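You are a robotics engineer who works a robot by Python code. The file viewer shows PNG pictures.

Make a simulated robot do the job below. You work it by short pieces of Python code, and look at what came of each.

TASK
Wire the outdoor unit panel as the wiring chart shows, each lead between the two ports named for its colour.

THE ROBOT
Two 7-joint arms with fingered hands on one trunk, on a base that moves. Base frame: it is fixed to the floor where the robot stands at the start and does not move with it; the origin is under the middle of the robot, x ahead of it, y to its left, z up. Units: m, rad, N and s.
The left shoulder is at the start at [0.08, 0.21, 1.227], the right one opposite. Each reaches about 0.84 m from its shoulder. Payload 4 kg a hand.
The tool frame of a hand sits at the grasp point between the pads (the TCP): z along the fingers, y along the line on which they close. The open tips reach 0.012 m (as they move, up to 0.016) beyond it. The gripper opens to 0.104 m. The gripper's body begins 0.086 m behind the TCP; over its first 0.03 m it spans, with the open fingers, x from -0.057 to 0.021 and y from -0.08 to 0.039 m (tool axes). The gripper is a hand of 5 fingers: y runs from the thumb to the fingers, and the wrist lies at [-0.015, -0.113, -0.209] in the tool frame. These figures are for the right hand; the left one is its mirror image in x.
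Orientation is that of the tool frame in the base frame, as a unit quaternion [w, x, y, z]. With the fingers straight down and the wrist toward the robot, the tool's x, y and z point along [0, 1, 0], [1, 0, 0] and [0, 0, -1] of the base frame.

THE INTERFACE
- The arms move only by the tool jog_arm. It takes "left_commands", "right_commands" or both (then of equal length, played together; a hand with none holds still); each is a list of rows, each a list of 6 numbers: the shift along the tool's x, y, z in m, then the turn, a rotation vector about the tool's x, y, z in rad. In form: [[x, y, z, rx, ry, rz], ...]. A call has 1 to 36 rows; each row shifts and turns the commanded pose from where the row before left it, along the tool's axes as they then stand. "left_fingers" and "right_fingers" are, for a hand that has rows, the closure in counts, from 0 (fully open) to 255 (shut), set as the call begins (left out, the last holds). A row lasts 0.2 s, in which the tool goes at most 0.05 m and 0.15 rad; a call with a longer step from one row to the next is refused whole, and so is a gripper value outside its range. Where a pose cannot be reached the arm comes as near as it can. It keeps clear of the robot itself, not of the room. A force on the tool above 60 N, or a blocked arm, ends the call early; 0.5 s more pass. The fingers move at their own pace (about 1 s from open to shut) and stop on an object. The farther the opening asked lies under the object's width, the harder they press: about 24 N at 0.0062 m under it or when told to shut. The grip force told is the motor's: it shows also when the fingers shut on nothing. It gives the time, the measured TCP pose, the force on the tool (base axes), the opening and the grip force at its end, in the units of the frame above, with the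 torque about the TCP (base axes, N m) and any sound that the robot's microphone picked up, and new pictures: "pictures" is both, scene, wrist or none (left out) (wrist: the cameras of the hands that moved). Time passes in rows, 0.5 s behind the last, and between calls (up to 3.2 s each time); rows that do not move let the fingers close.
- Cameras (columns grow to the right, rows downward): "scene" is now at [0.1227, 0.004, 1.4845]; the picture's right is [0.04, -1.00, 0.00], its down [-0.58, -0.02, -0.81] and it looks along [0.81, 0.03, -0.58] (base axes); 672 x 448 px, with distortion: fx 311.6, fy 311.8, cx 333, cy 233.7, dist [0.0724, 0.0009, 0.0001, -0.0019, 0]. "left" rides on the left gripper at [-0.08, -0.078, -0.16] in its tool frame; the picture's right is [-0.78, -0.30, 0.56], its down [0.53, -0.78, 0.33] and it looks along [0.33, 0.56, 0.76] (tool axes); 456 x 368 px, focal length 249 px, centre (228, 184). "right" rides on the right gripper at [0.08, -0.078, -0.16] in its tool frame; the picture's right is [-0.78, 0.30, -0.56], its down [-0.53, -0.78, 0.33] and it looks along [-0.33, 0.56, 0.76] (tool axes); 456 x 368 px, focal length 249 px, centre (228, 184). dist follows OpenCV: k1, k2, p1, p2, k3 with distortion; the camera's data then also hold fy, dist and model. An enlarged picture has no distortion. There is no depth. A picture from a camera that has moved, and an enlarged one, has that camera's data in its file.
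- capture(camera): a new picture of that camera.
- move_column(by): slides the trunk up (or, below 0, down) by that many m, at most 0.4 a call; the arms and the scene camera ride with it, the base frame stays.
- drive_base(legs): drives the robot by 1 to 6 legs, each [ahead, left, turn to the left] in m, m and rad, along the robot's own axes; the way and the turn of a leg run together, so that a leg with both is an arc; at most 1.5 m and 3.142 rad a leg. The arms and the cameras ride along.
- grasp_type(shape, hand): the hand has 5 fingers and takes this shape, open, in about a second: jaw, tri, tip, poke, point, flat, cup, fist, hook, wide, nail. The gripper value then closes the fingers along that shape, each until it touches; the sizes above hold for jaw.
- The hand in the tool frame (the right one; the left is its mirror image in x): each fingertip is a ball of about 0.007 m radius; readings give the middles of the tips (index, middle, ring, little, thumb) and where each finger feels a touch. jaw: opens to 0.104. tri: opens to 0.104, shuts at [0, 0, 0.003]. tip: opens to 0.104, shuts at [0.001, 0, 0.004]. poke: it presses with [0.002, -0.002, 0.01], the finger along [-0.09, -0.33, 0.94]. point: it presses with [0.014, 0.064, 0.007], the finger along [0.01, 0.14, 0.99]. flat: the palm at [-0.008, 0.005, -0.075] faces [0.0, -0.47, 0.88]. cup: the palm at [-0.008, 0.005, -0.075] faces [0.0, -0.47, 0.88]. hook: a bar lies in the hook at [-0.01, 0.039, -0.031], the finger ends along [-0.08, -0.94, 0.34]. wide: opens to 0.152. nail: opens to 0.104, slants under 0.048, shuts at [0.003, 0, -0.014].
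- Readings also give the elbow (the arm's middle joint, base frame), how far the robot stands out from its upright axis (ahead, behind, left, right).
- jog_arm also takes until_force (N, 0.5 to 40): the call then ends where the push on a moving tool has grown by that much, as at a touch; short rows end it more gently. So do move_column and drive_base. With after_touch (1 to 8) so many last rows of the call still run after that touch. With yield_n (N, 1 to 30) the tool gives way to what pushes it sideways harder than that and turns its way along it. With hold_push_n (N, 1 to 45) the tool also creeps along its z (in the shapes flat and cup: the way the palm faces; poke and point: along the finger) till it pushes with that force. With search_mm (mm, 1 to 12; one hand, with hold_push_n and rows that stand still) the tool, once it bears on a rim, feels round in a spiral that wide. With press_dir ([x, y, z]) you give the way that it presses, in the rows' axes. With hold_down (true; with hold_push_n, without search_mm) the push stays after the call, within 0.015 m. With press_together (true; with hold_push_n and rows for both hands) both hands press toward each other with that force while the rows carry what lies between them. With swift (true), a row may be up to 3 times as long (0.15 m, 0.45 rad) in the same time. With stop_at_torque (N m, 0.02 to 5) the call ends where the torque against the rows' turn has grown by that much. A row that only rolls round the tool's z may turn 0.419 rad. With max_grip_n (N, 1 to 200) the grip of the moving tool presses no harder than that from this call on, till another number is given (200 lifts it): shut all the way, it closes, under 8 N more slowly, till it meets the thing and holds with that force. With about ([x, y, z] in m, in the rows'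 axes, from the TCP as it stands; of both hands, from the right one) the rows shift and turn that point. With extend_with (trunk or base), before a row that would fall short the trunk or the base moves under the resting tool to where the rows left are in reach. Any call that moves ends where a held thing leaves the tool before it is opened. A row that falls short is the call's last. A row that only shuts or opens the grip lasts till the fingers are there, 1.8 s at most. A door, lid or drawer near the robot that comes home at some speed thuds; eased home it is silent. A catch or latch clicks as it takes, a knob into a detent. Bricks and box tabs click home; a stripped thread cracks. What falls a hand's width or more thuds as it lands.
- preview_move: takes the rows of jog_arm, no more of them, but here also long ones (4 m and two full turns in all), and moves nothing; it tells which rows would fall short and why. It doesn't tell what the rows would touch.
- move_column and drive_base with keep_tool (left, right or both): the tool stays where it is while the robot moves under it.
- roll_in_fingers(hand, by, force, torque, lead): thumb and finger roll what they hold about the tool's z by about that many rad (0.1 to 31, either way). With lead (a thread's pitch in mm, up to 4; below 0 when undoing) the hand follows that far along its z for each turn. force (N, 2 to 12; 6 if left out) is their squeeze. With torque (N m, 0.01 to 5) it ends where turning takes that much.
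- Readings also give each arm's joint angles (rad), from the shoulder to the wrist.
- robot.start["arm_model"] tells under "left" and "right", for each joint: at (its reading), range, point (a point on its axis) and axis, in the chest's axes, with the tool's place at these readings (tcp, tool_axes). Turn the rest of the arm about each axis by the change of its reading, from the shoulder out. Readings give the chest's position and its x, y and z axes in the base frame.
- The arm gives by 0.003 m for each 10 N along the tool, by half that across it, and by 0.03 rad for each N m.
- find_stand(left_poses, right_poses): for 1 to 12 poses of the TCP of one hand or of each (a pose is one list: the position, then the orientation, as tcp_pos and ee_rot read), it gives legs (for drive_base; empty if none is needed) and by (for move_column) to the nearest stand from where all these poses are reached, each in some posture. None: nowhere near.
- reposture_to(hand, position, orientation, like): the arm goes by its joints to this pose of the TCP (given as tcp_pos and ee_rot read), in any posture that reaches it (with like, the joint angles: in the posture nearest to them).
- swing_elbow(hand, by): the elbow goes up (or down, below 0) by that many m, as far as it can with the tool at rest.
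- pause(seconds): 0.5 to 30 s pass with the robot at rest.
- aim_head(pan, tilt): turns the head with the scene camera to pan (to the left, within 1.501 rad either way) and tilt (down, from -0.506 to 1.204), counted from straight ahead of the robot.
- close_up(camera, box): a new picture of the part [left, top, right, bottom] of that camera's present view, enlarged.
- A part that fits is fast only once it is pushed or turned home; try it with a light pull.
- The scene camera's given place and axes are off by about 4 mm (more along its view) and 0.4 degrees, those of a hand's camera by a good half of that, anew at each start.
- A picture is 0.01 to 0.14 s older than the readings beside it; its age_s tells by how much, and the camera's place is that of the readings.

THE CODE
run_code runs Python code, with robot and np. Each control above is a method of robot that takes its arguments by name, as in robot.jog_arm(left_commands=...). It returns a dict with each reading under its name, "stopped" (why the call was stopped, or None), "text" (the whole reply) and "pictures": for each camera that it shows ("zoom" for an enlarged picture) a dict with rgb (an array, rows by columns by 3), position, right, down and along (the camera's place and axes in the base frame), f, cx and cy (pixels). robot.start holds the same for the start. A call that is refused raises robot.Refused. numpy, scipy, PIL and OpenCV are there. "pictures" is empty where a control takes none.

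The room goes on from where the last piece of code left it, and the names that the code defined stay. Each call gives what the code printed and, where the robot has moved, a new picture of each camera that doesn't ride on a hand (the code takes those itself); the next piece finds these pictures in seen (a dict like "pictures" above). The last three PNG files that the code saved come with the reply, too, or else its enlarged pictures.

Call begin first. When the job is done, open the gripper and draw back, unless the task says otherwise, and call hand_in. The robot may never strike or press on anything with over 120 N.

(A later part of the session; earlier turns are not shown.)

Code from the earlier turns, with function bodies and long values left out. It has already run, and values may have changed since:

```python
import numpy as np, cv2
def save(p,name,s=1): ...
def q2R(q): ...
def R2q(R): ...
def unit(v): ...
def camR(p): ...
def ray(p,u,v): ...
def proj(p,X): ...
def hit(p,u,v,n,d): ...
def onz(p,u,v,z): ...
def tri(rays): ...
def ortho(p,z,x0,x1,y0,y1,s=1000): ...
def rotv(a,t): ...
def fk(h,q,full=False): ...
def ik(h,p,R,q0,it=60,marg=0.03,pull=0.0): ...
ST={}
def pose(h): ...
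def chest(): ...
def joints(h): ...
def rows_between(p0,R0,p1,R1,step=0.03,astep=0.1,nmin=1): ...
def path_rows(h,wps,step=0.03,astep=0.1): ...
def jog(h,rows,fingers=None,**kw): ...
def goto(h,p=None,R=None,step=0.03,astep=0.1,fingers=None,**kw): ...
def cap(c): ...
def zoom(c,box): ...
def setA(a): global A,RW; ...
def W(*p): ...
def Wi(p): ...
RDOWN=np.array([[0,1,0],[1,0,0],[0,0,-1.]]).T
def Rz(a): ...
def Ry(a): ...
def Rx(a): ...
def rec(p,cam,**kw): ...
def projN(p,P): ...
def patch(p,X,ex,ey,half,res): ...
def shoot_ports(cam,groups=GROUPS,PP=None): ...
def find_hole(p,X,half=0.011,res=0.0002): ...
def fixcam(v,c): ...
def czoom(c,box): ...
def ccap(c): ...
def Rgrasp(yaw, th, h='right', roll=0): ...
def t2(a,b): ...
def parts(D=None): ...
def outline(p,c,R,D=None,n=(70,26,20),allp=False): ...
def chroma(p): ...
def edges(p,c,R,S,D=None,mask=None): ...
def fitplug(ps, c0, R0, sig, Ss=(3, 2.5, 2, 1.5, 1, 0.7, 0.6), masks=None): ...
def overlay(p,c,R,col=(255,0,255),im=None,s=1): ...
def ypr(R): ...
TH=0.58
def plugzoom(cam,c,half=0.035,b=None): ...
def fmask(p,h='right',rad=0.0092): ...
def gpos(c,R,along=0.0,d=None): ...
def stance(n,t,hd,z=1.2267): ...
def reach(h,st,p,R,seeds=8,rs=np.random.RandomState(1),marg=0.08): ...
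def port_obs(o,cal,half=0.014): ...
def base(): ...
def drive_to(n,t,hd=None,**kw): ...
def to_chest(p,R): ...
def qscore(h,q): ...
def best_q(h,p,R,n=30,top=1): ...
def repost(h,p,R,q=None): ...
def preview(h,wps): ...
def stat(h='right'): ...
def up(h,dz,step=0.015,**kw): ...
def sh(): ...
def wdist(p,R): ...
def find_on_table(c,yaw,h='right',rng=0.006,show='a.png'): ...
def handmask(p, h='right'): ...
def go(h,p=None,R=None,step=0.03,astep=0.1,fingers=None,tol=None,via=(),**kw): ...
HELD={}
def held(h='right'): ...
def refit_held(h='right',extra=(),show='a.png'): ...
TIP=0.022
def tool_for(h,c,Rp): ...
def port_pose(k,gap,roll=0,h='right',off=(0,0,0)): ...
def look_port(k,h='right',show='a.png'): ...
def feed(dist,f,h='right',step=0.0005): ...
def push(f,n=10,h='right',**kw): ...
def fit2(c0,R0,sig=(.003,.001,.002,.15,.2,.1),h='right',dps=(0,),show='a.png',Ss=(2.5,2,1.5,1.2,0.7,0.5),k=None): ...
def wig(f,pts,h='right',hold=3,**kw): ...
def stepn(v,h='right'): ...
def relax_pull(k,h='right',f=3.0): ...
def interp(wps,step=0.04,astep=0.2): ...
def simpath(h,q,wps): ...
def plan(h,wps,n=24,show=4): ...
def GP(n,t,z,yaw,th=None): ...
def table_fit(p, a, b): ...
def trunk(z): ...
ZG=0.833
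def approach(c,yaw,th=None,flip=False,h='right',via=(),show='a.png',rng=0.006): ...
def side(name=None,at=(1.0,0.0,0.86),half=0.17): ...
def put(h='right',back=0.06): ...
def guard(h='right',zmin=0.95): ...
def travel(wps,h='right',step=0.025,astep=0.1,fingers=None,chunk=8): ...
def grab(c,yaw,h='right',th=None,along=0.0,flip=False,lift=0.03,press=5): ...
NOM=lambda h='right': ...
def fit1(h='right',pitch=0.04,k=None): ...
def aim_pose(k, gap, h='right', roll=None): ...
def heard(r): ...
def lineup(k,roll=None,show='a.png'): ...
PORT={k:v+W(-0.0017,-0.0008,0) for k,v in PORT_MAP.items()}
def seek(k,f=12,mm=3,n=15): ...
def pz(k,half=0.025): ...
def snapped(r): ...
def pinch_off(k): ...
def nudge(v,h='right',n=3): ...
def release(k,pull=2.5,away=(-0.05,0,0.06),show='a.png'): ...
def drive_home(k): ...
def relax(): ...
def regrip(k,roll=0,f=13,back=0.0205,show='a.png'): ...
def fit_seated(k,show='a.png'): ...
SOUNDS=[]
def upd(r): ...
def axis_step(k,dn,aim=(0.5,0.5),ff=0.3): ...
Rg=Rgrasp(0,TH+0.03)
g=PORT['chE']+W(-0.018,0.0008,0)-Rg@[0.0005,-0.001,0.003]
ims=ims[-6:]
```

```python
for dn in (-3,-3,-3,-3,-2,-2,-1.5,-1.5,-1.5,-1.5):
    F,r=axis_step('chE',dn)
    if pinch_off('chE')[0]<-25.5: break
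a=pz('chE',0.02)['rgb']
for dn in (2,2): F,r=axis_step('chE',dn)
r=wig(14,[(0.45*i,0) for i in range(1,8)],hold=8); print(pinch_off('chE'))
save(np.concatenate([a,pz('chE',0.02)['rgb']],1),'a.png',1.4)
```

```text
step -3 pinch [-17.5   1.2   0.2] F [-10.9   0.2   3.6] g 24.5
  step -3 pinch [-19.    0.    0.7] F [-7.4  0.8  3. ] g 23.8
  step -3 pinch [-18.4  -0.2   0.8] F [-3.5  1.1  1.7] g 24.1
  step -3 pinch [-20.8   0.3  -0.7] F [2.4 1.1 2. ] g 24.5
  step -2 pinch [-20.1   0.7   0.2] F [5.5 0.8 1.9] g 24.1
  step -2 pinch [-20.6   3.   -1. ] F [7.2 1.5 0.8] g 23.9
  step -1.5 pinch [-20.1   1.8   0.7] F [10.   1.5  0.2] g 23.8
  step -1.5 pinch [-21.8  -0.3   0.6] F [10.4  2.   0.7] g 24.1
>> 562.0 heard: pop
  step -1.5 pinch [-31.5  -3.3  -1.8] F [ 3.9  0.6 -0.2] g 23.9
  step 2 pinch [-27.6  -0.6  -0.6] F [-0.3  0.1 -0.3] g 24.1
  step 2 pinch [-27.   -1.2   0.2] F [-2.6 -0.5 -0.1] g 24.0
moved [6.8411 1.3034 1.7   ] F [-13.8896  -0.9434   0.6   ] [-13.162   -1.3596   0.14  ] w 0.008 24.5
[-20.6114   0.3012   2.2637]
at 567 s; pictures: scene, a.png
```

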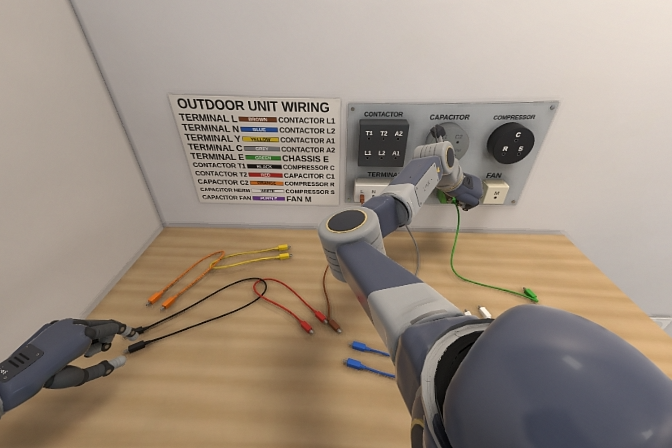

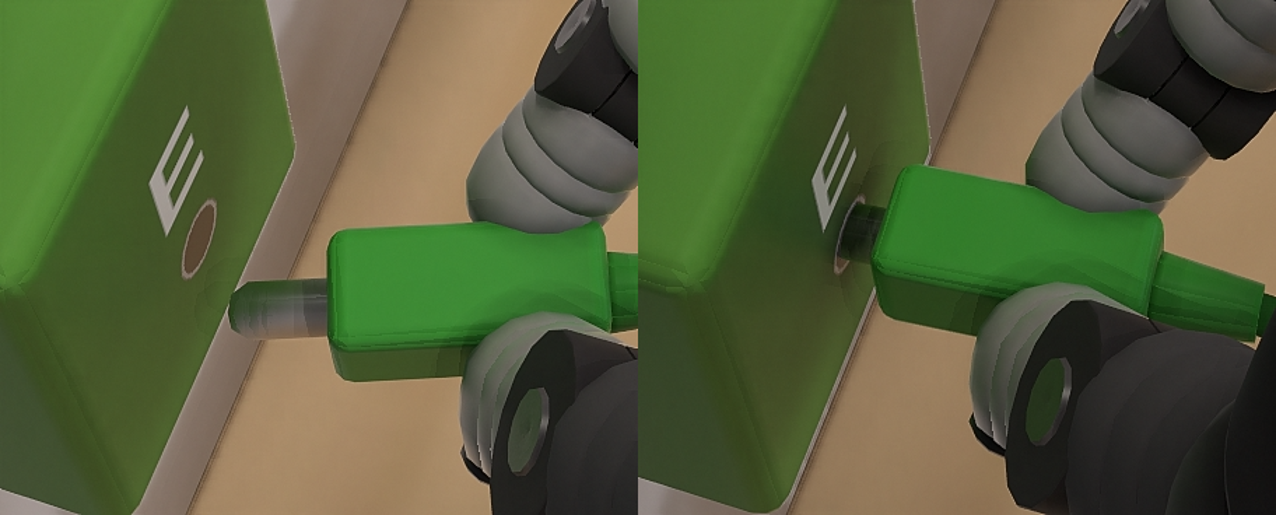

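```python
r=wig(11,[(0.15*i,-0.5*i) for i in range(1,7)],hold=6); print(pinch_off('chE'))
save(np.concatenate([pz('chE')['rgb'],plugzoom('left',PORT['chE'],0.04)['rgb']],1),'b.png',1.3)
```

```text
>> 569.6 heard: snap
moved [ 1.0447  1.8435 -2.8   ] F [-10.2392  -2.1117   1.1   ] [-9.9864 -0.8261  1.19  ] w 0.0081 24.3
['heard: snap']
[-19.1954   2.0564  -0.2808]
at 570 s; pictures: scene, b.png
```

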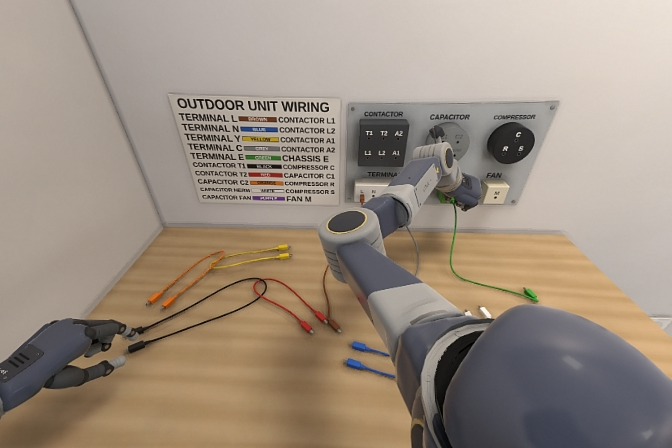

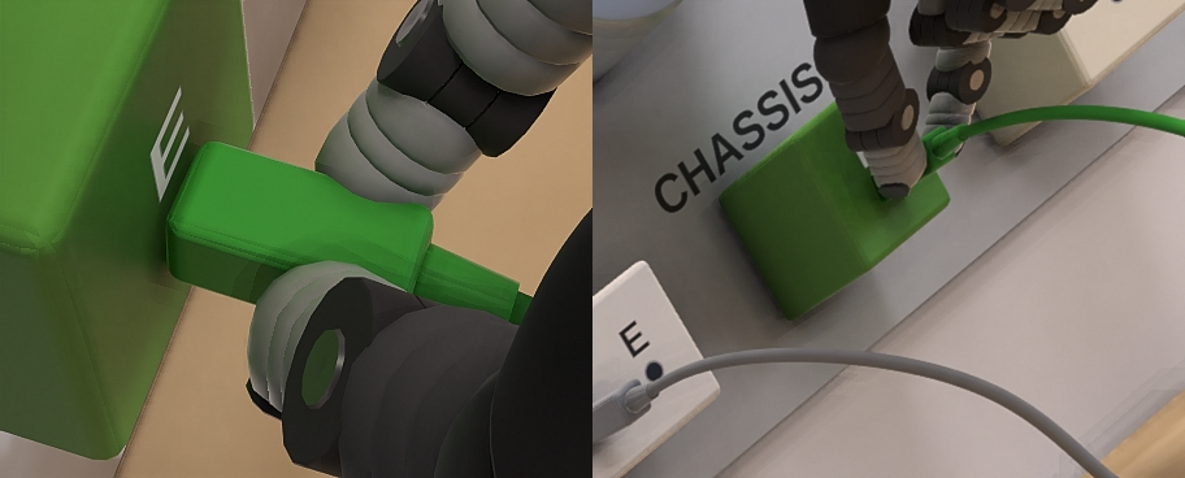

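```python
open('lib8.py','w').write('''
def release(k,away=(-0.05,0,0.06),show='a.png'):
    F=Wi(ST['right_wrist_force'])
    for i in range(5):
        if F[0]>-1.5: break
        d=max(F[0]/1700,-0.004); F,r=nudge((d,0.3*d+np.clip(F[1],-2,2)*0.0003,np.clip(F[2],-2,2)*0.0003),n=2)
    jog('right',[[0.]*6]*3,fingers=208); a=pz(k)['rgb']
    p,R=pose('right'); go('right',p+W(away),step=0.01,via=[(p+W(-0.008,0,0.015),None)])
    b=plugzoom('right',PORT[k]+W(-0.012,0,0),0.035)['rgb']
    if show: save(np.concatenate([a,b],1),show,1.2)
def drive_home(k):
    n0=len(SOUNDS); got=lambda: any('snap' in s for t,s in SOUNDS[n0:])
    p,R=pose('right'); jog('right',rows_between(p,R,p+W(0.014,0,0),R,0.0005),until_force=3.0)
    c,Rp=held(); e=(Wi(c+Rp[:,0]*TIP)-Wi(PORT[k]))*1000; print('first touch: tip',e.round(1),'pinch',pinch_off(k).round(1))
    if got(): return True
    if e[0]<1.5:
        seek(k,f=9)
        if got(): return True
        c,Rp=held(); e=(Wi(c+Rp[:,0]*TIP)-Wi(PORT[k]))*1000
        if e[0]<3: print('not in the hole'); return False
    for it in range(3):
        o=pinch_off(k); F=Wi(ST['right_wrist_force']); dF=12+F[0]
        d=np.clip([0.9-o[1]+0.25*dF,(0.8-0.6*it)-o[2]-0.1*dF],-3.5,3.5)
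        wig(12,[tuple(d*s) for s in (0.17,0.33,0.5,0.67,0.83,1)],hold=4); print('  pinch',pinch_off(k).round(1))
        if got(): return True
        if pinch_off(k)[0]>-12: break
    return False
''')
exec(open('lib8.py').read())
release('chE')
go('right',W(0.93,-0.36,0.98),Rgrasp(0.6,0.3),fingers=195); b=ccap('right'); save(b,'b.png',2)
```

```text
off target right 0.0053 0.009
at 578 s; pictures: scene, a.png, b.png
```

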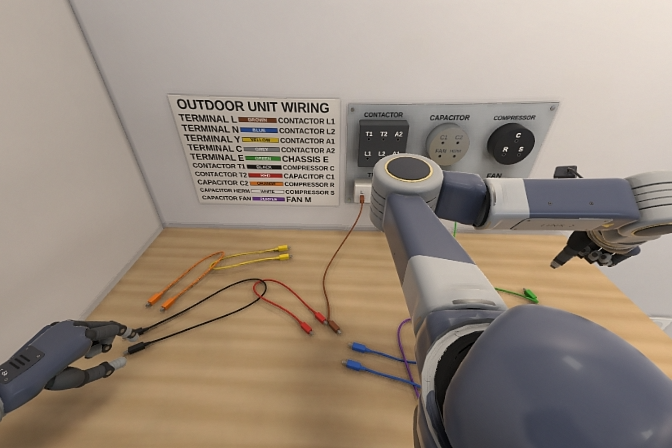

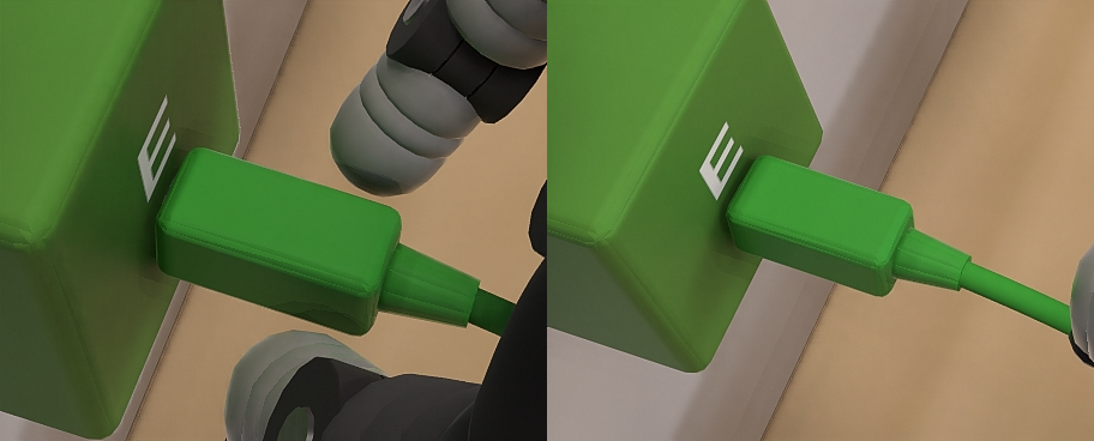

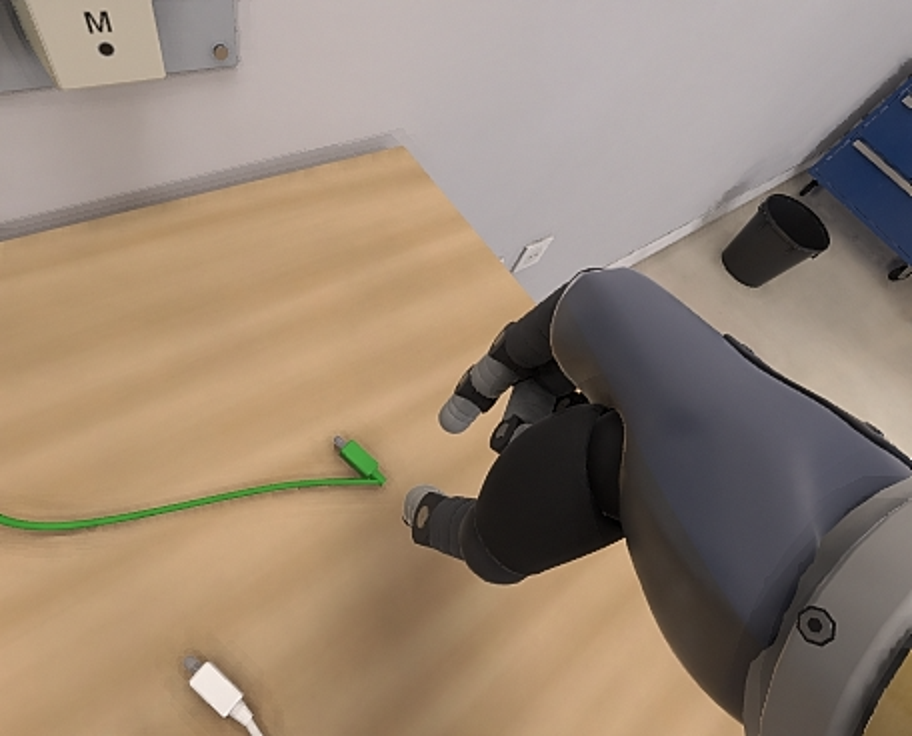

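```python
c,yaw=table_fit(b,(358/2,457/2),(334/2,437/2))
c,yaw,q=approach(c,yaw); stat()
```

```text
[ 0.9783 -0.3737  0.8285] 0.26
off target right 0.0042 0.007
fit [ 0.9763 -0.373   0.8285] yaw 0.216 q 0.55
fit [ 0.9772 -0.3735  0.8285] yaw 0.222 q 0.64
tcp [ 0.9717 -0.3703  0.8467] q [ 0.72  1.47  1.87  1.53 -0.65 -0.79 -0.4 ] elbow [ 0.82  -0.001  1.1  ] w 0.0251 F 0.0 t 581.3
at 581 s; pictures: scene, a.png
```

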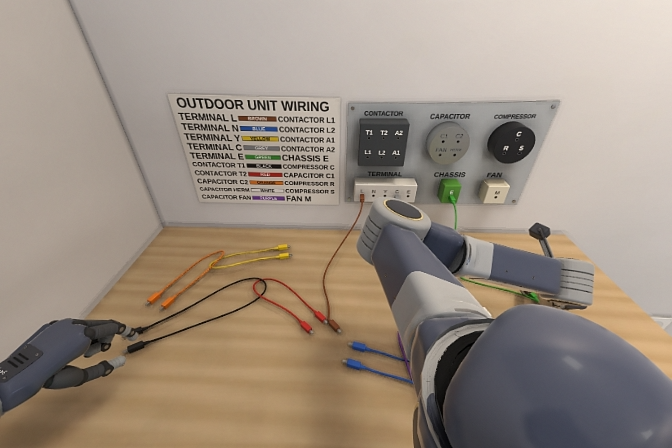

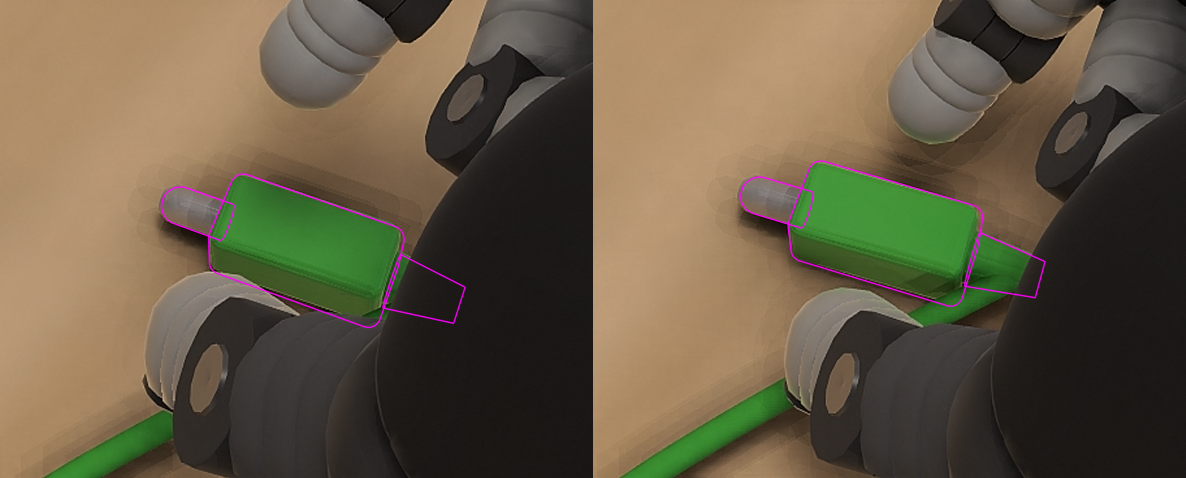

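```python
open('lib8.py','a').write('''
def grab(c,yaw,h='right',th=None,along=0.0,flip=False,lift=0.03,press=4,slide=0,lat=0.001):
    th=TH if th is None else th; d=RW@Rz(yaw)@[1,0,0]
    R=Rgrasp(yaw+(np.pi if flip else 0),th,h); g=gpos(c,R,along,d)+lat*R[:,1]
    if slide:
        go(h,g+d*slide+[0,0,0.016],R,step=0.006,fingers=205,tol=0.0015); go(h,g+d*slide+[0,0,0.002],R,step=0.004,tol=0.0015)
        go(h,g+[0,0,0.002],R,step=0.003,tol=0.0015)
    else: go(h,g+[0,0,0.006],R,step=0.006,tol=0.0015)
    p=pose(h)[0]
    r=jog(h,rows_between(p,pose(h)[1],p+[0,0,-0.013],pose(h)[1],0.001),until_force=2.0)
    zt=pose(h)[0][2]; print('touch at',Wi(pose(h)[0]),'aim',Wi(g))
    if zt>ZG+0.0025: print('touched high, not closing'); return False
    if press:
        dn=[float(x) for x in pose(h)[1].T@[0,0,-1.]]
        jog(h,[[0.]*6]*5,hold_push_n=press,press_dir=dn)
    jog(h,[[0.]*6]*3,fingers=255,max_grip_n=200)
    tp,tR=pose(h); ft=np.array(ST[h+'_fingertips'])
    cl=tR.T@(c-tp); cl[1]=(ft[0][1]+ft[4][1])/2
    HELD[h]=(cl,tR.T@RW@Rz(yaw)); print('z',tp[2],'w',ST[h+'_gripper_width'],'in hand',cl,'Fz',ST[h+'_wrist_force'][2])
    if lift: go(h,tp+[0,0,lift],step=0.008)
    return True
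''')
exec(open('lib8.py').read())
if grab(c,yaw,along=0.0,slide=0.012,lift=0.04):
    a=fit1(); save(a,'a.png'); save(cap('right'),'b.png',1.5)
```

```text
touch at [ 0.976  -0.374   0.8329] aim [ 0.9755 -0.3749  0.833 ]
z 0.8314 w 0.0027 in hand [-0.0013 -0.0014  0.0026] Fz 3.2
held [-2.5 -1.3  1.9] yaw,pitch,roll in hand [-0.009  0.01   0.001] q 0.4 w 0.0018 11.3
at 592 s; pictures: scene, a.png, b.png
```

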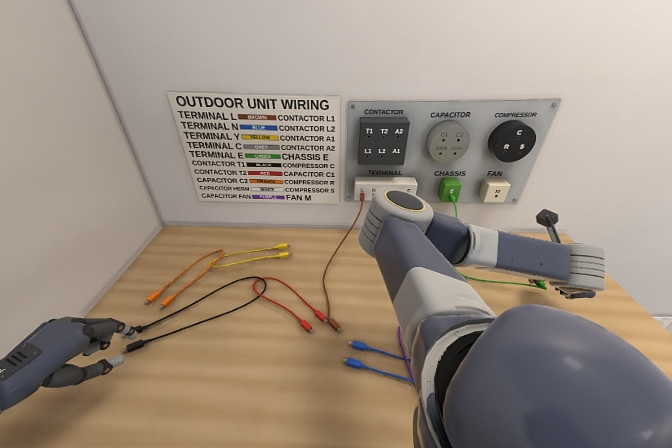

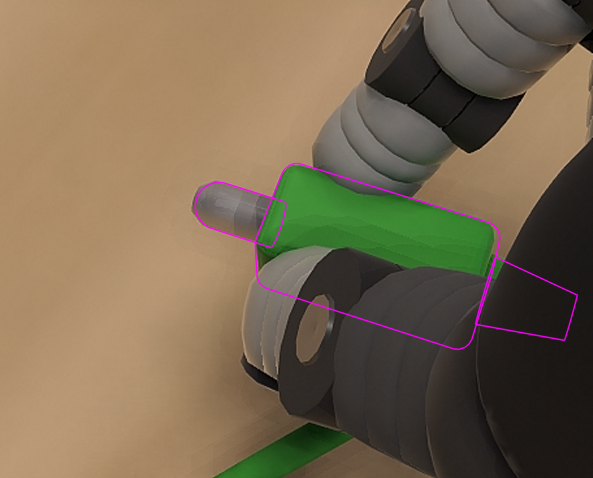

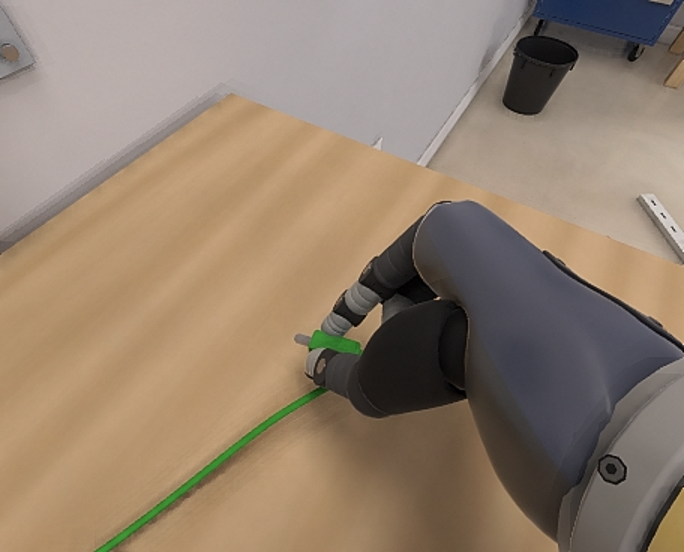

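```python
if travel([GP(0.9,-0.3,0.92,0.4),GP(0.9,-0.17,0.95,0.4),GP(1.02,-0.11,0.97,0.1),aim_pose('E',0.04)],step=0.015):
    lineup('E'); stat(); save(side(at=(1.1,-0.13,0.92),half=0.14),'b.png',1.5)
```

```text
travel: err 0.0023 0.006 lowest elbow 1.1212
held [-3.1 -2.1  1.5] yaw,pitch,roll in hand [-0.027  0.038 -0.001] q 0.41 w 0.0027 11.1
 tip-port [-16.3  -0.3   1.2] ypr [-0.019  0.032  0.002]
held [-4.2 -3.   1.1] yaw,pitch,roll in hand [-0.013  0.054 -0.003] q 0.4 w 0.0026 10.4
 tip-port [-4.5  0.4 -1. ] ypr [ 0.011  0.013 -0.006]
tcp [ 1.1829 -0.1119  0.962 ] q [ 0.3   1.55  1.5   0.83 -2.04 -0.96  1.54] elbow [0.779 0.121 1.124] w 0.0026 F 10.4 t 605.2
at 605 s; pictures: scene, a.png, b.png
```

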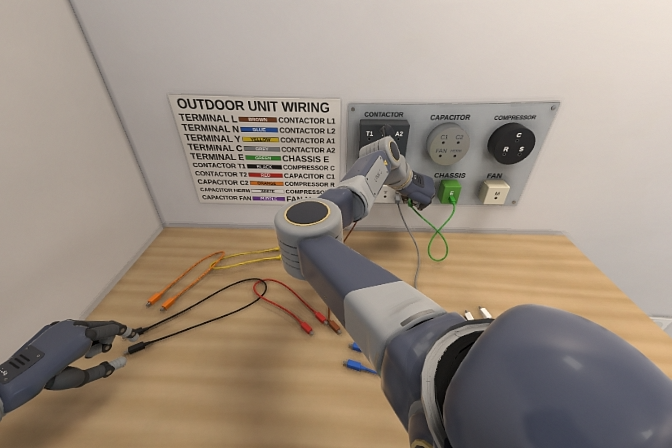

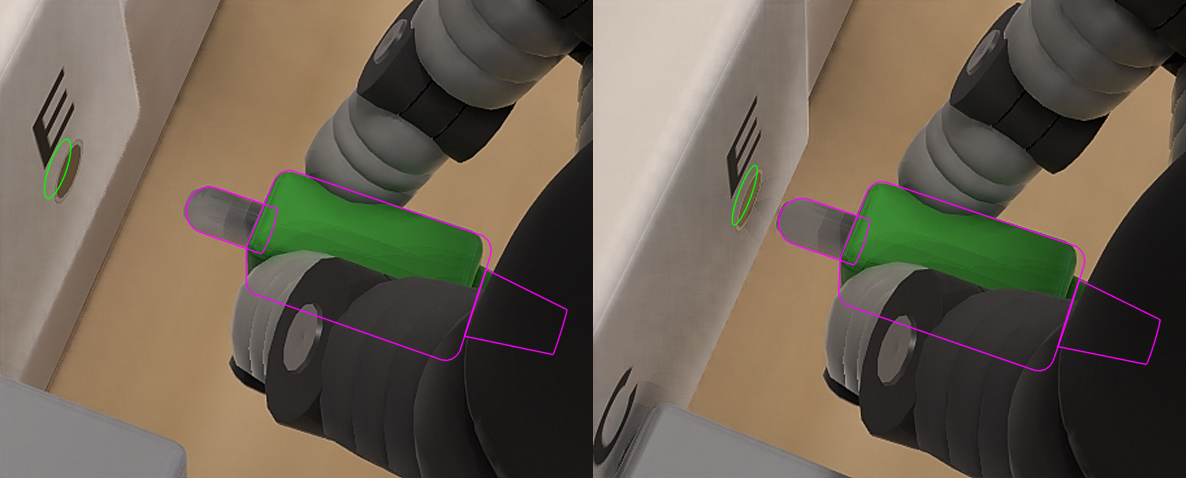

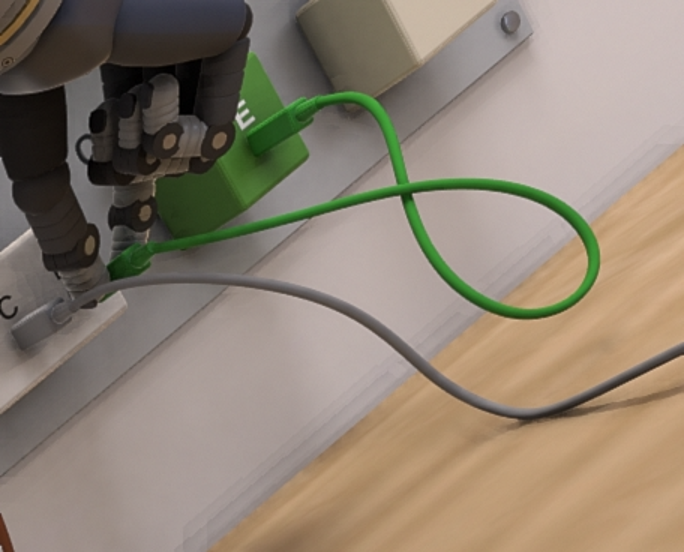

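```python
ok=drive_home('E'); print(ok)
if ok: release('E')
else: save(pz('E'),'a.png',1.4)
```

```text
first touch: tip [-1.2  0.4 -2.4] pinch [-18.2  -1.   -2.5]
STOPPED: stopped in row 15 (right hand): it sank and bears again, or is held from two sides; the commanded pose is now the measured one
moved [ 5.5 -1.6  6. ] tip-port [ 4.2 -1.2  2.9] F [-7.9  1.   1.1] ['the right tool went since the first touch: [0.0044, -0.0002, 0.0045]', 'stopped in row 15 (right hand): it sank and bears again, or is held from two sides; the commanded pose is now the measured one'] 615.7
moved [ 1.1609  1.9241 -2.1   ] F [-8.8364 -0.5361  1.8   ] [-10.4484  -0.3463   2.79  ] w 0.0003 24.3
  pinch [-8.8 -2.   2.2]
False
at 618 s; pictures: scene, a.png
```

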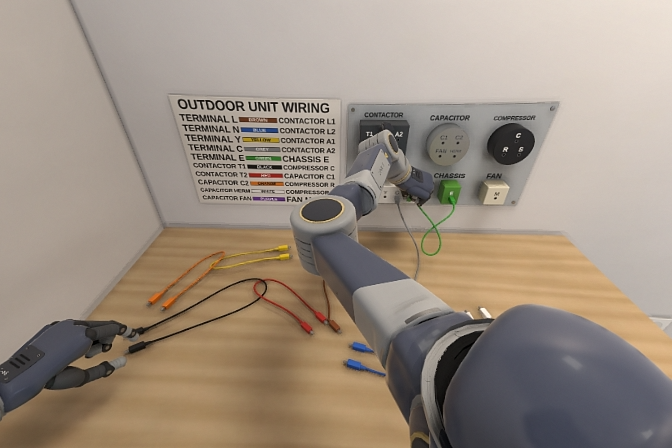

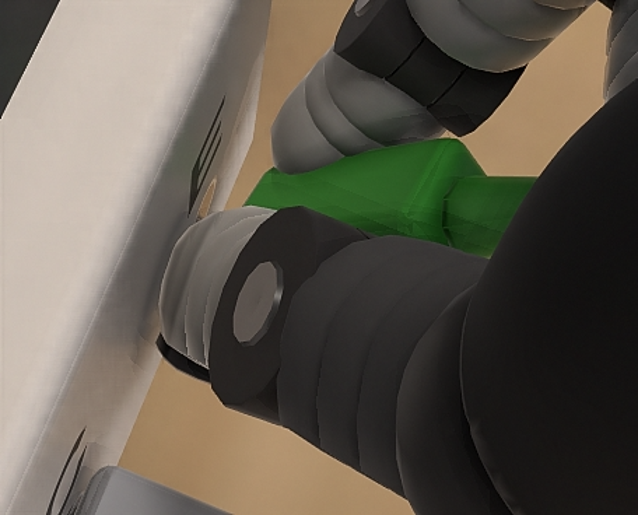

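```python
p,R=pose('right'); go('right',p+W(-0.05,0,0.0),step=0.004); stat(); print(ST['right_fingertips'],ST['right_touch'])
c,R=held(); save(np.concatenate([plugzoom('right',c,0.028)['rgb'],plugzoom('left',c,0.035)['rgb']],1),'a.png',1.5)
```

```text
>> 621.2 heard: thud
off target right 0.005 0
tcp [ 1.1472 -0.1114  0.9619] q [ 0.2   1.54  1.47  1.02 -1.96 -0.96  1.42] elbow [0.765 0.146 1.122] w 0.0 F 24.2 t 621.2
[[0.0037, -0.0103, -0.0027], [-0.0085, -0.0025, -0.059], [-0.025, -0.0037, -0.0661], [-0.0368, -0.0058, -0.0706], [-0.0056, 0.0038, -0.003]] [[0.0015, 0.005, 0.0041], None, None, None, [0.005, -0.0076, 0.0048]]
at 621 s; pictures: scene, a.png
```

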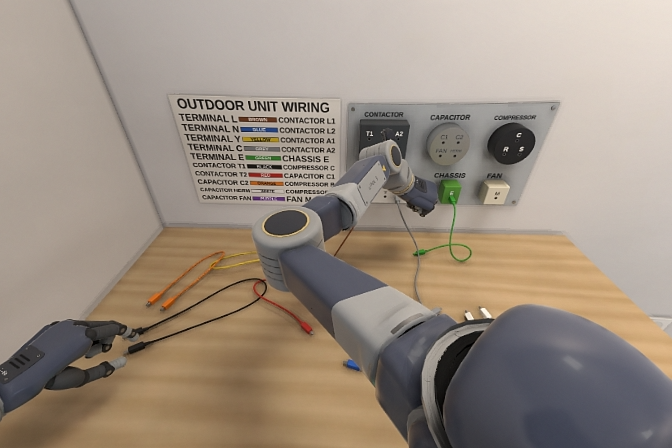

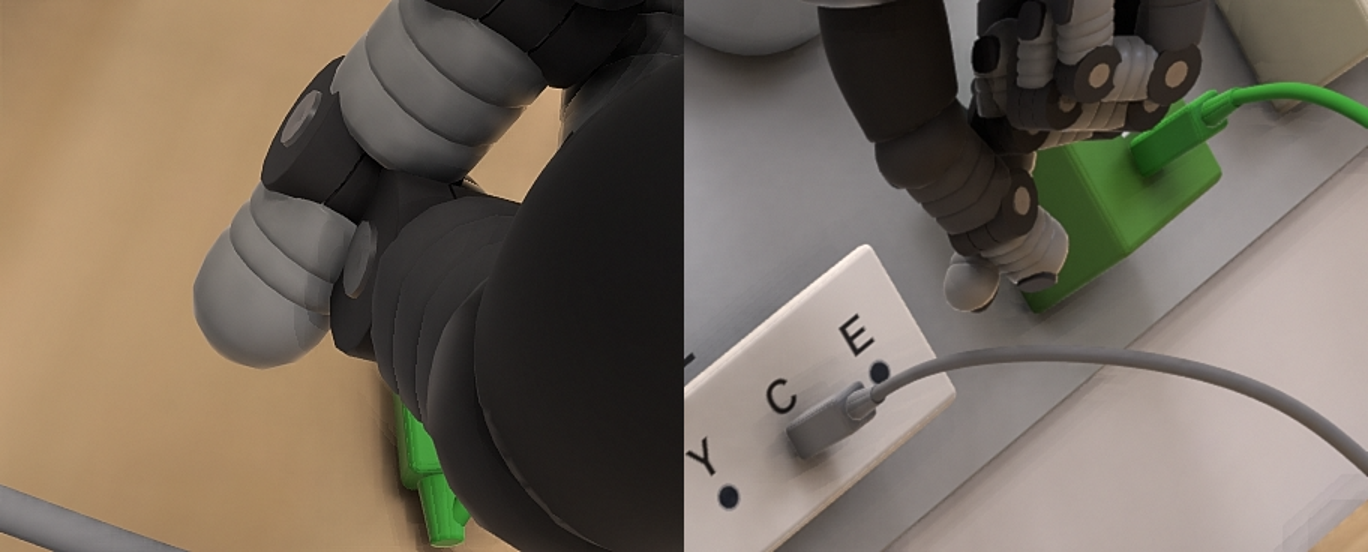

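```python
jog('right',[[0.]*6]*3,fingers=100); jog('right',[[0.]*6]*3,fingers=195); print(ST['right_fingertips'])
go('right',W(1.0,-0.25,0.99),RW@Rz(0.1)@Ry(0.1)@RDOWN,via=[(W(1.08,-0.13,1.0),None)]); b=ccap('right'); save(b,'a.png',2)
save(side(at=(1.1,-0.16,0.88),half=0.12),'b.png',1.5)
```

```text
[[0.0007, 0.0193, 0.0043], [-0.009, -0.0043, -0.0464], [-0.0244, -0.0071, -0.0551], [-0.0361, -0.0071, -0.0605], [0.0008, -0.0206, 0.0031]]
at 630 s; pictures: scene, a.png, b.png
```

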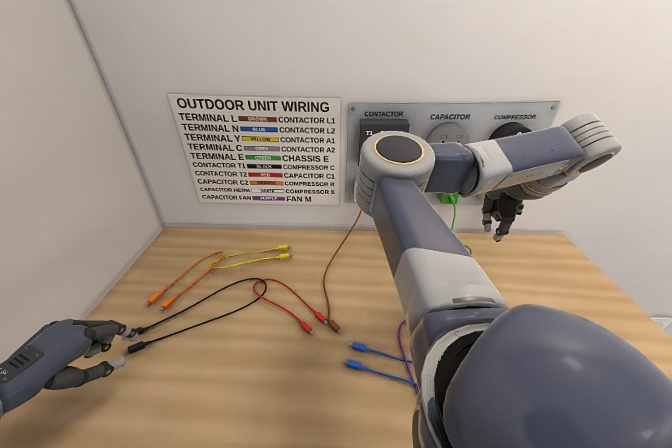

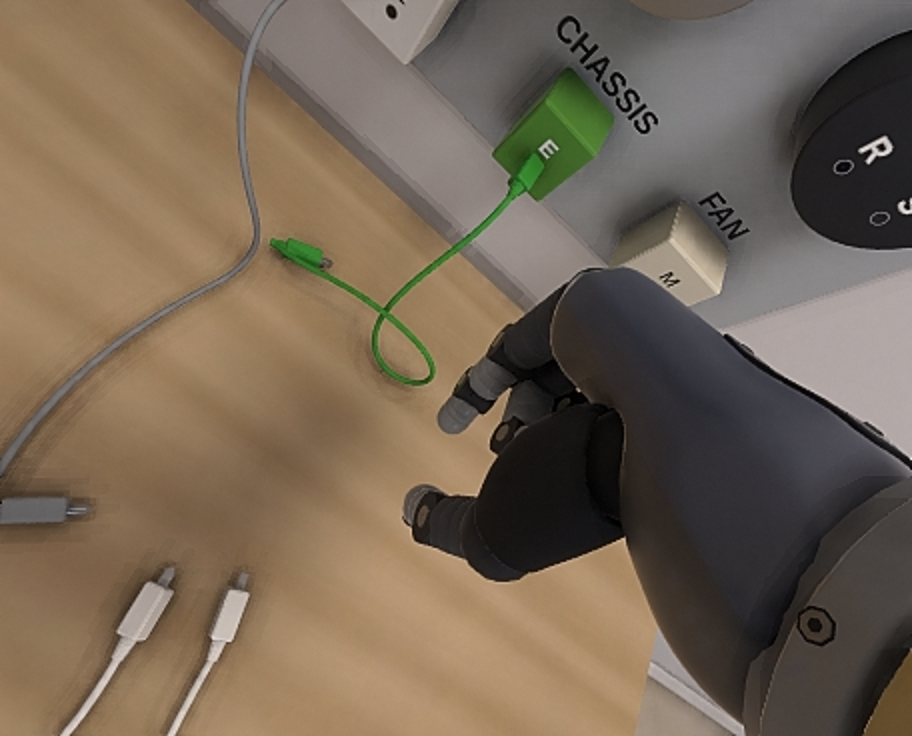

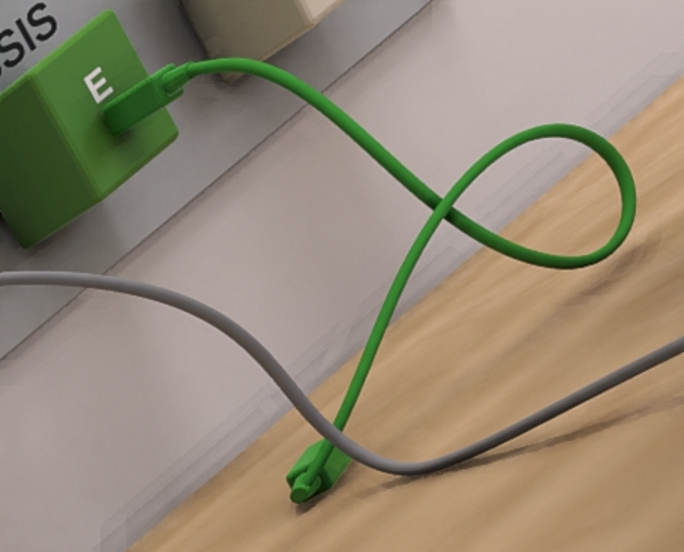

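```python
open('lib8.py','a').write('''
def curve3(pa,ptsa,pb,ptsb):
    ptsb=np.array(ptsb,float); dense=np.concatenate([np.linspace(a,b,40) for a,b in zip(ptsb,ptsb[1:])]); out=[]
    for a in ptsa:
        ra=ray(pa,*a); best=min((tri([ra,ray(pb,*q)]) for q in dense),key=lambda t:t[1][0]); out.append(best[0]); print(a,Wi(best[0]).round(4),round(best[1][0],4))
    return out
''')
exec(open('lib8.py').read())
zl=plugzoom('left',W(1.1,-0.16,0.88),0.12)
cv=curve3(b,np.array([(276,245),(310,266),(340,283),(365,298),(400,322),(428,355)])/2,zl,np.array([(300,492),(350,410),(375,340),(400,280),(440,205),(500,145),(560,130),(610,155),(630,205)])/1.5)
cv2_=curve3(b,np.array([(500,207),(450,252),(400,295),(376,345)])/2,zl,np.array([(190,68),(250,68),(320,105),(400,178),(470,235),(560,262),(610,250)])/1.5)
```

```text
[138.  122.5] [ 1.1174 -0.1326  0.8302] 0.0
[155. 133.] [ 1.1143 -0.1592  0.8426] 0.0
[170.  141.5] [ 1.1077 -0.1813  0.8614] 0.0
[182.5 149. ] [ 1.105  -0.1993  0.8713] 0.0
[200. 161.] [ 1.1041 -0.2262  0.8773] 0.0001
[214.  177.5] [ 1.102  -0.2559  0.8711] 0.0
[250.  103.5] [ 1.1634 -0.2235  0.9531] 0.0001
[225. 126.] [ 1.1347 -0.2185  0.9266] 0.0001
[200.  147.5] [ 1.1151 -0.2147  0.8856] 0.0001
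[188.  172.5] [ 1.0988 -0.2275  0.8416] 0.0
at 630 s; pictures: 830_zoom.png
```

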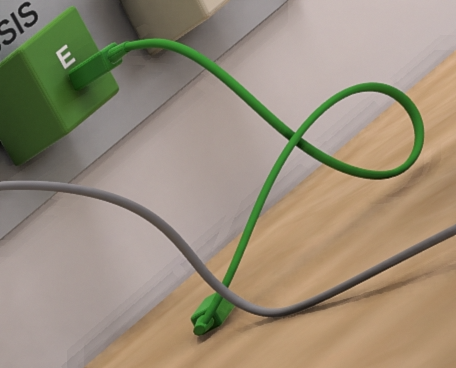

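```python
Rc=Rgrasp(1.45,-0.3); cp=W(1.1085,-0.179,0.8595); g=cp-Rc@[0,-0.001,0.002]
travel([(g+W(-0.02,0,0.08),Rc),(g+[0,0,0.03],Rc)],step=0.015); go('right',g,Rc,step=0.006,tol=0.0015)
save(np.concatenate([plugzoom('right',cp,0.04)['rgb'],plugzoom('left',cp,0.06)['rgb']],1),'a.png',1.5); stat()
```

```text
travel: err 0.0041 0.005 lowest elbow 1.1044
tcp [ 1.1085 -0.1773  0.8614] q [ 0.38  1.42  1.58  1.13 -1.22 -0.82 -0.82] elbow [0.789 0.099 1.085] w 0.0222 F 0.0 t 635.9
at 636 s; pictures: scene, a.png
```

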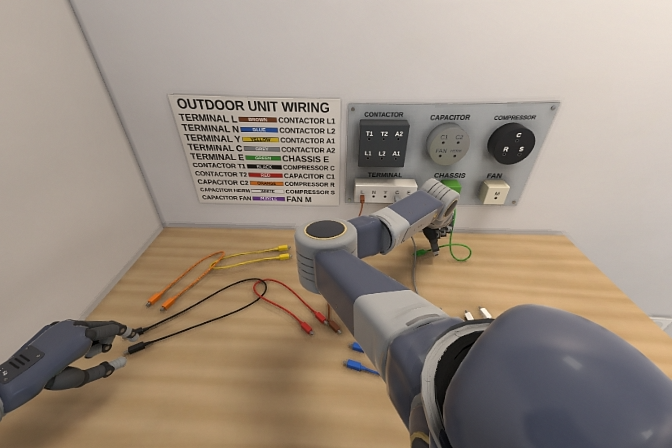

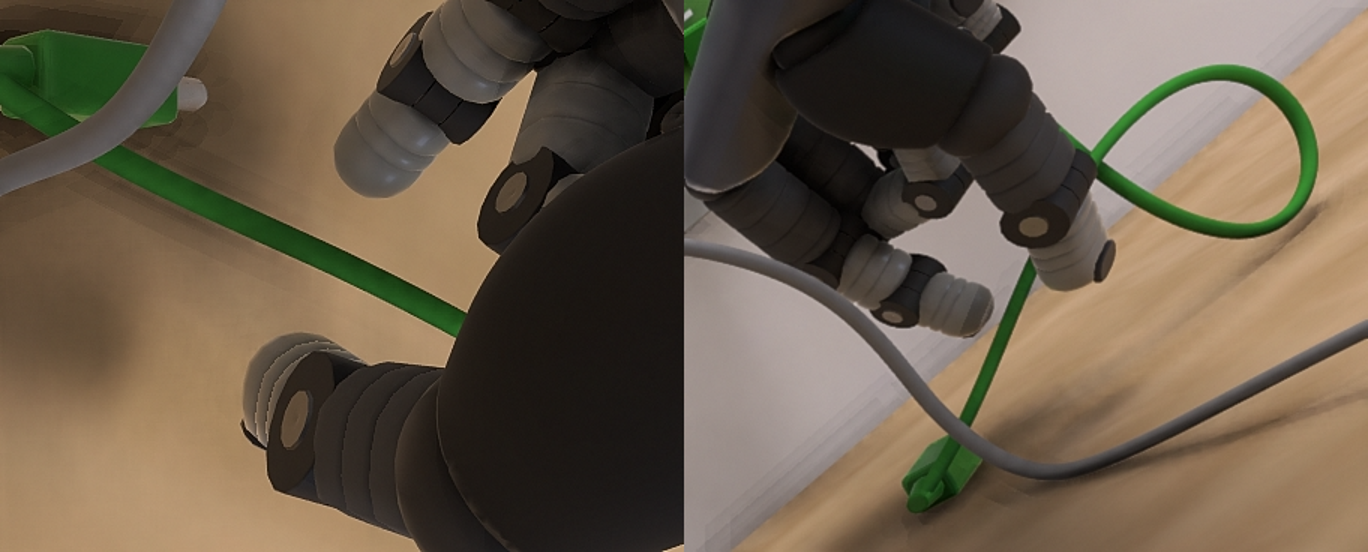

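```python
go('right',pose('right')[0]+Rc@[0,0,0.003],step=0.003)
jog('right',[[0.]*6]*4,fingers=255,max_grip_n=6); stat(); print(ST['right_fingertips'],ST.get('right_touch'))
ims=[plugzoom('right',pose('right')[0],0.06)['rgb']]
go('right',W(1.06,-0.24,0.855),Rc,step=0.008); ims.append(plugzoom('right',pose('right')[0],0.09)['rgb'])
go('right',W(1.0,-0.33,0.85),Rc,step=0.008); ims.append(plugzoom('right',pose('right')[0],0.09)['rgb'])
save(np.concatenate(ims,1),'a.png',1.2); save(side(at=(1.05,-0.25,0.88),half=0.14),'b.png',1.5)
```

```text
tcp [ 1.1105 -0.1791  0.8586] q [ 0.38  1.42  1.58  1.12 -1.22 -0.82 -0.82] elbow [0.789 0.095 1.082] w 0.0002 F 5.8 t 638.4
[[0.0015, 0.0049, 0.0041], [-0.008, -0.0044, -0.0536], [-0.0254, -0.0073, -0.0606], [-0.036, -0.0079, -0.0677], [0.0004, -0.0095, 0.0043]] [[0.0015, 0.005, 0.0041], None, None, None, [0.005, -0.0076, 0.0048]]
off target right 0.0032 0.003
at 644 s; pictures: scene, a.png, b.png
```

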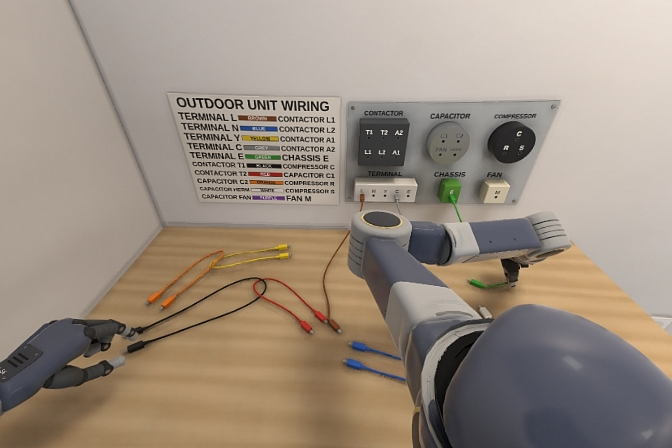

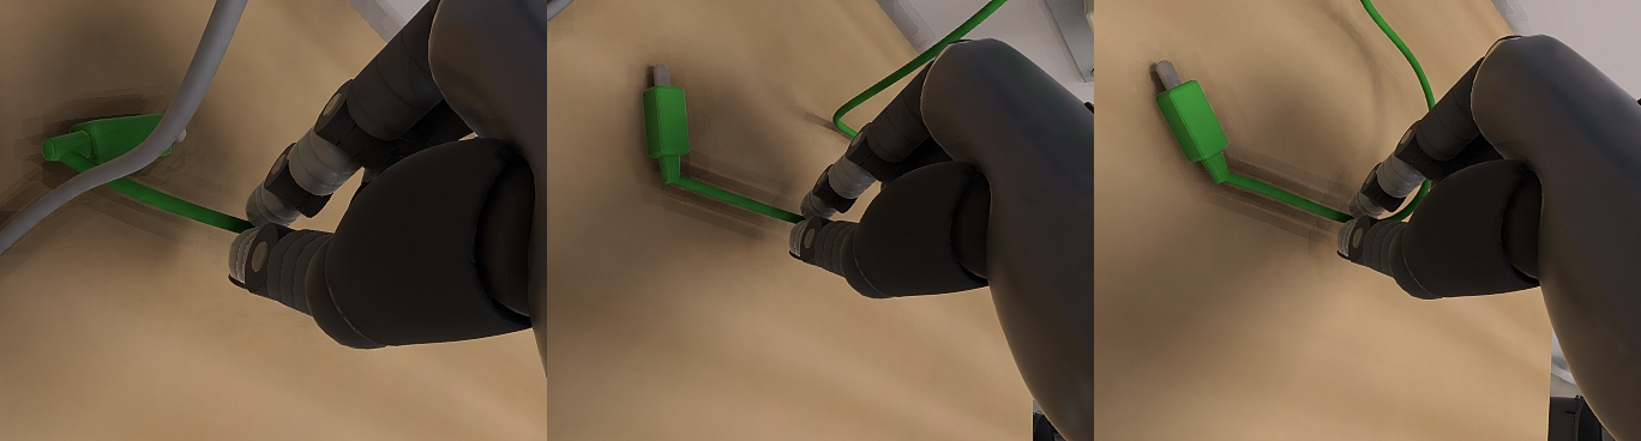

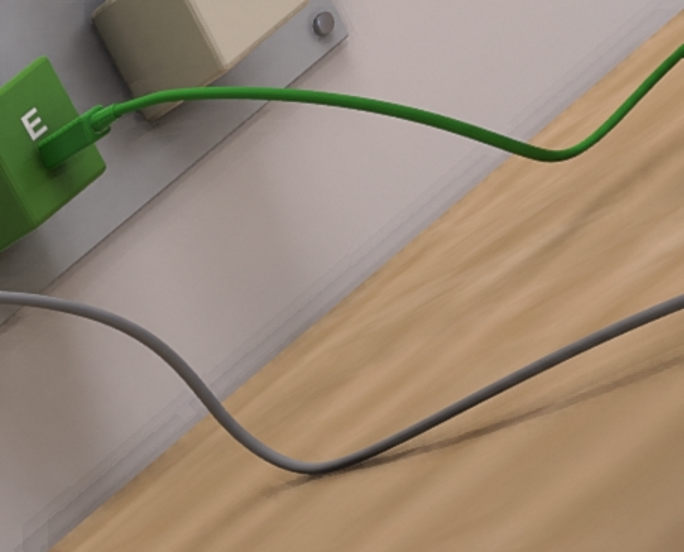

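```python
go('right',W(1.0,-0.345,0.84),Rc,step=0.006)
jog('right',[[0.]*6]*4,fingers=205,max_grip_n=200); upd(robot.pause(seconds=0.5))
go('right',W(0.99,-0.33,0.93),Rc,step=0.012,fingers=195)
b=ccap('right'); save(b,'a.png',2)
```

```text
at 650 s; pictures: scene, a.png
```

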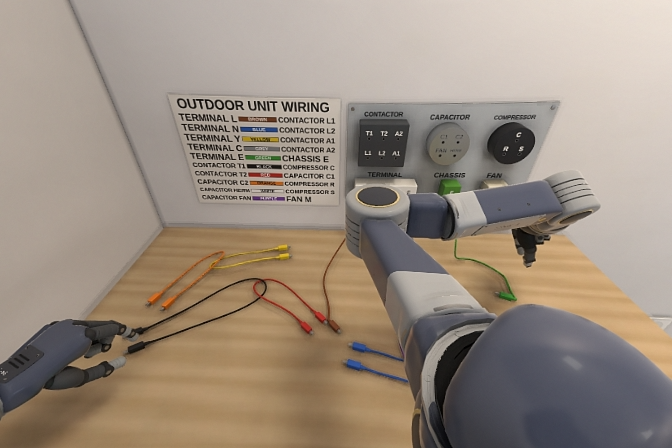

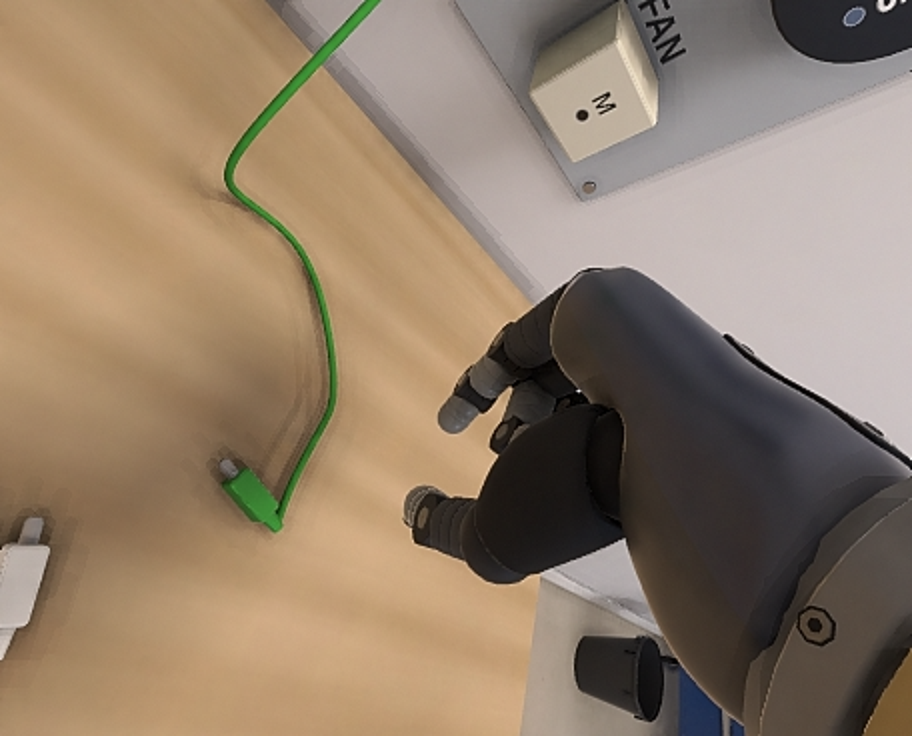

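```python
cg,yg=table_fit(b,(250/2,497/2),(221/2,458/2))
LOBS=(W(0.97,0.36,0.96),RW@Rz(-0.55)@Ry(-0.55)@RDOWN)
print(preview('left',[LOBS]))
go('left',*LOBS,via=[(W(0.8,0.42,0.98),None)],step=0.02); stat('left')
bl=ccap('left'); print(Wi(bl['position'])); save(bl,'b.png',1.5)
c,yaw,q=approach(cg,yg); stat()
```

```text
[ 0.9688 -0.3124  0.8285] 1.05
left hand would fall short: row 3 (row 3: joint 4 at its end (1 is at the shoulder); short by 0.009 m and 0.0 rad; no clear posture reaches the last pose from here; it does with the base 0.1 m ahead and 0.0 to the left; it does with the tool turned by [0.419, -0.157, 0.279] rad about the base axes; with extend_with the robot looks for a place from which the rows are in reach)
left fingertips at the last pose, as now bent (base frame): [[0.908, 0.52, 0.968], [0.868, 0.545, 0.999], [0.867, 0.563, 1.004], [0.867, 0.575, 1.01], [0.876, 0.532, 0.948]]
off target left 0.0102 0.015
tcp [0.9604 0.3633 0.961 ] q [-0.4   1.46  0.01  0.05  1.15 -0.94 -1.37] elbow [0.508 0.374 1.079] w 0.0243 F 0.1 t 653.4
[0.7894 0.3732 1.0579]
off target right 0.0036 0.004
fit [ 0.9704 -0.3142  0.8284] yaw 1.148 q 0.59
fit [ 0.968  -0.3169  0.8285] yaw 1.133 q 0.55
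tcp [ 0.9684 -0.3152  0.8463] q [ 1.08  1.54  1.98  1.24 -0.84 -1.43 -1.14] elbow [ 0.817 -0.112  1.13 ] w 0.0241 F 0.1 t 657.7
at 658 s; pictures: scene, b.png, a.png
```

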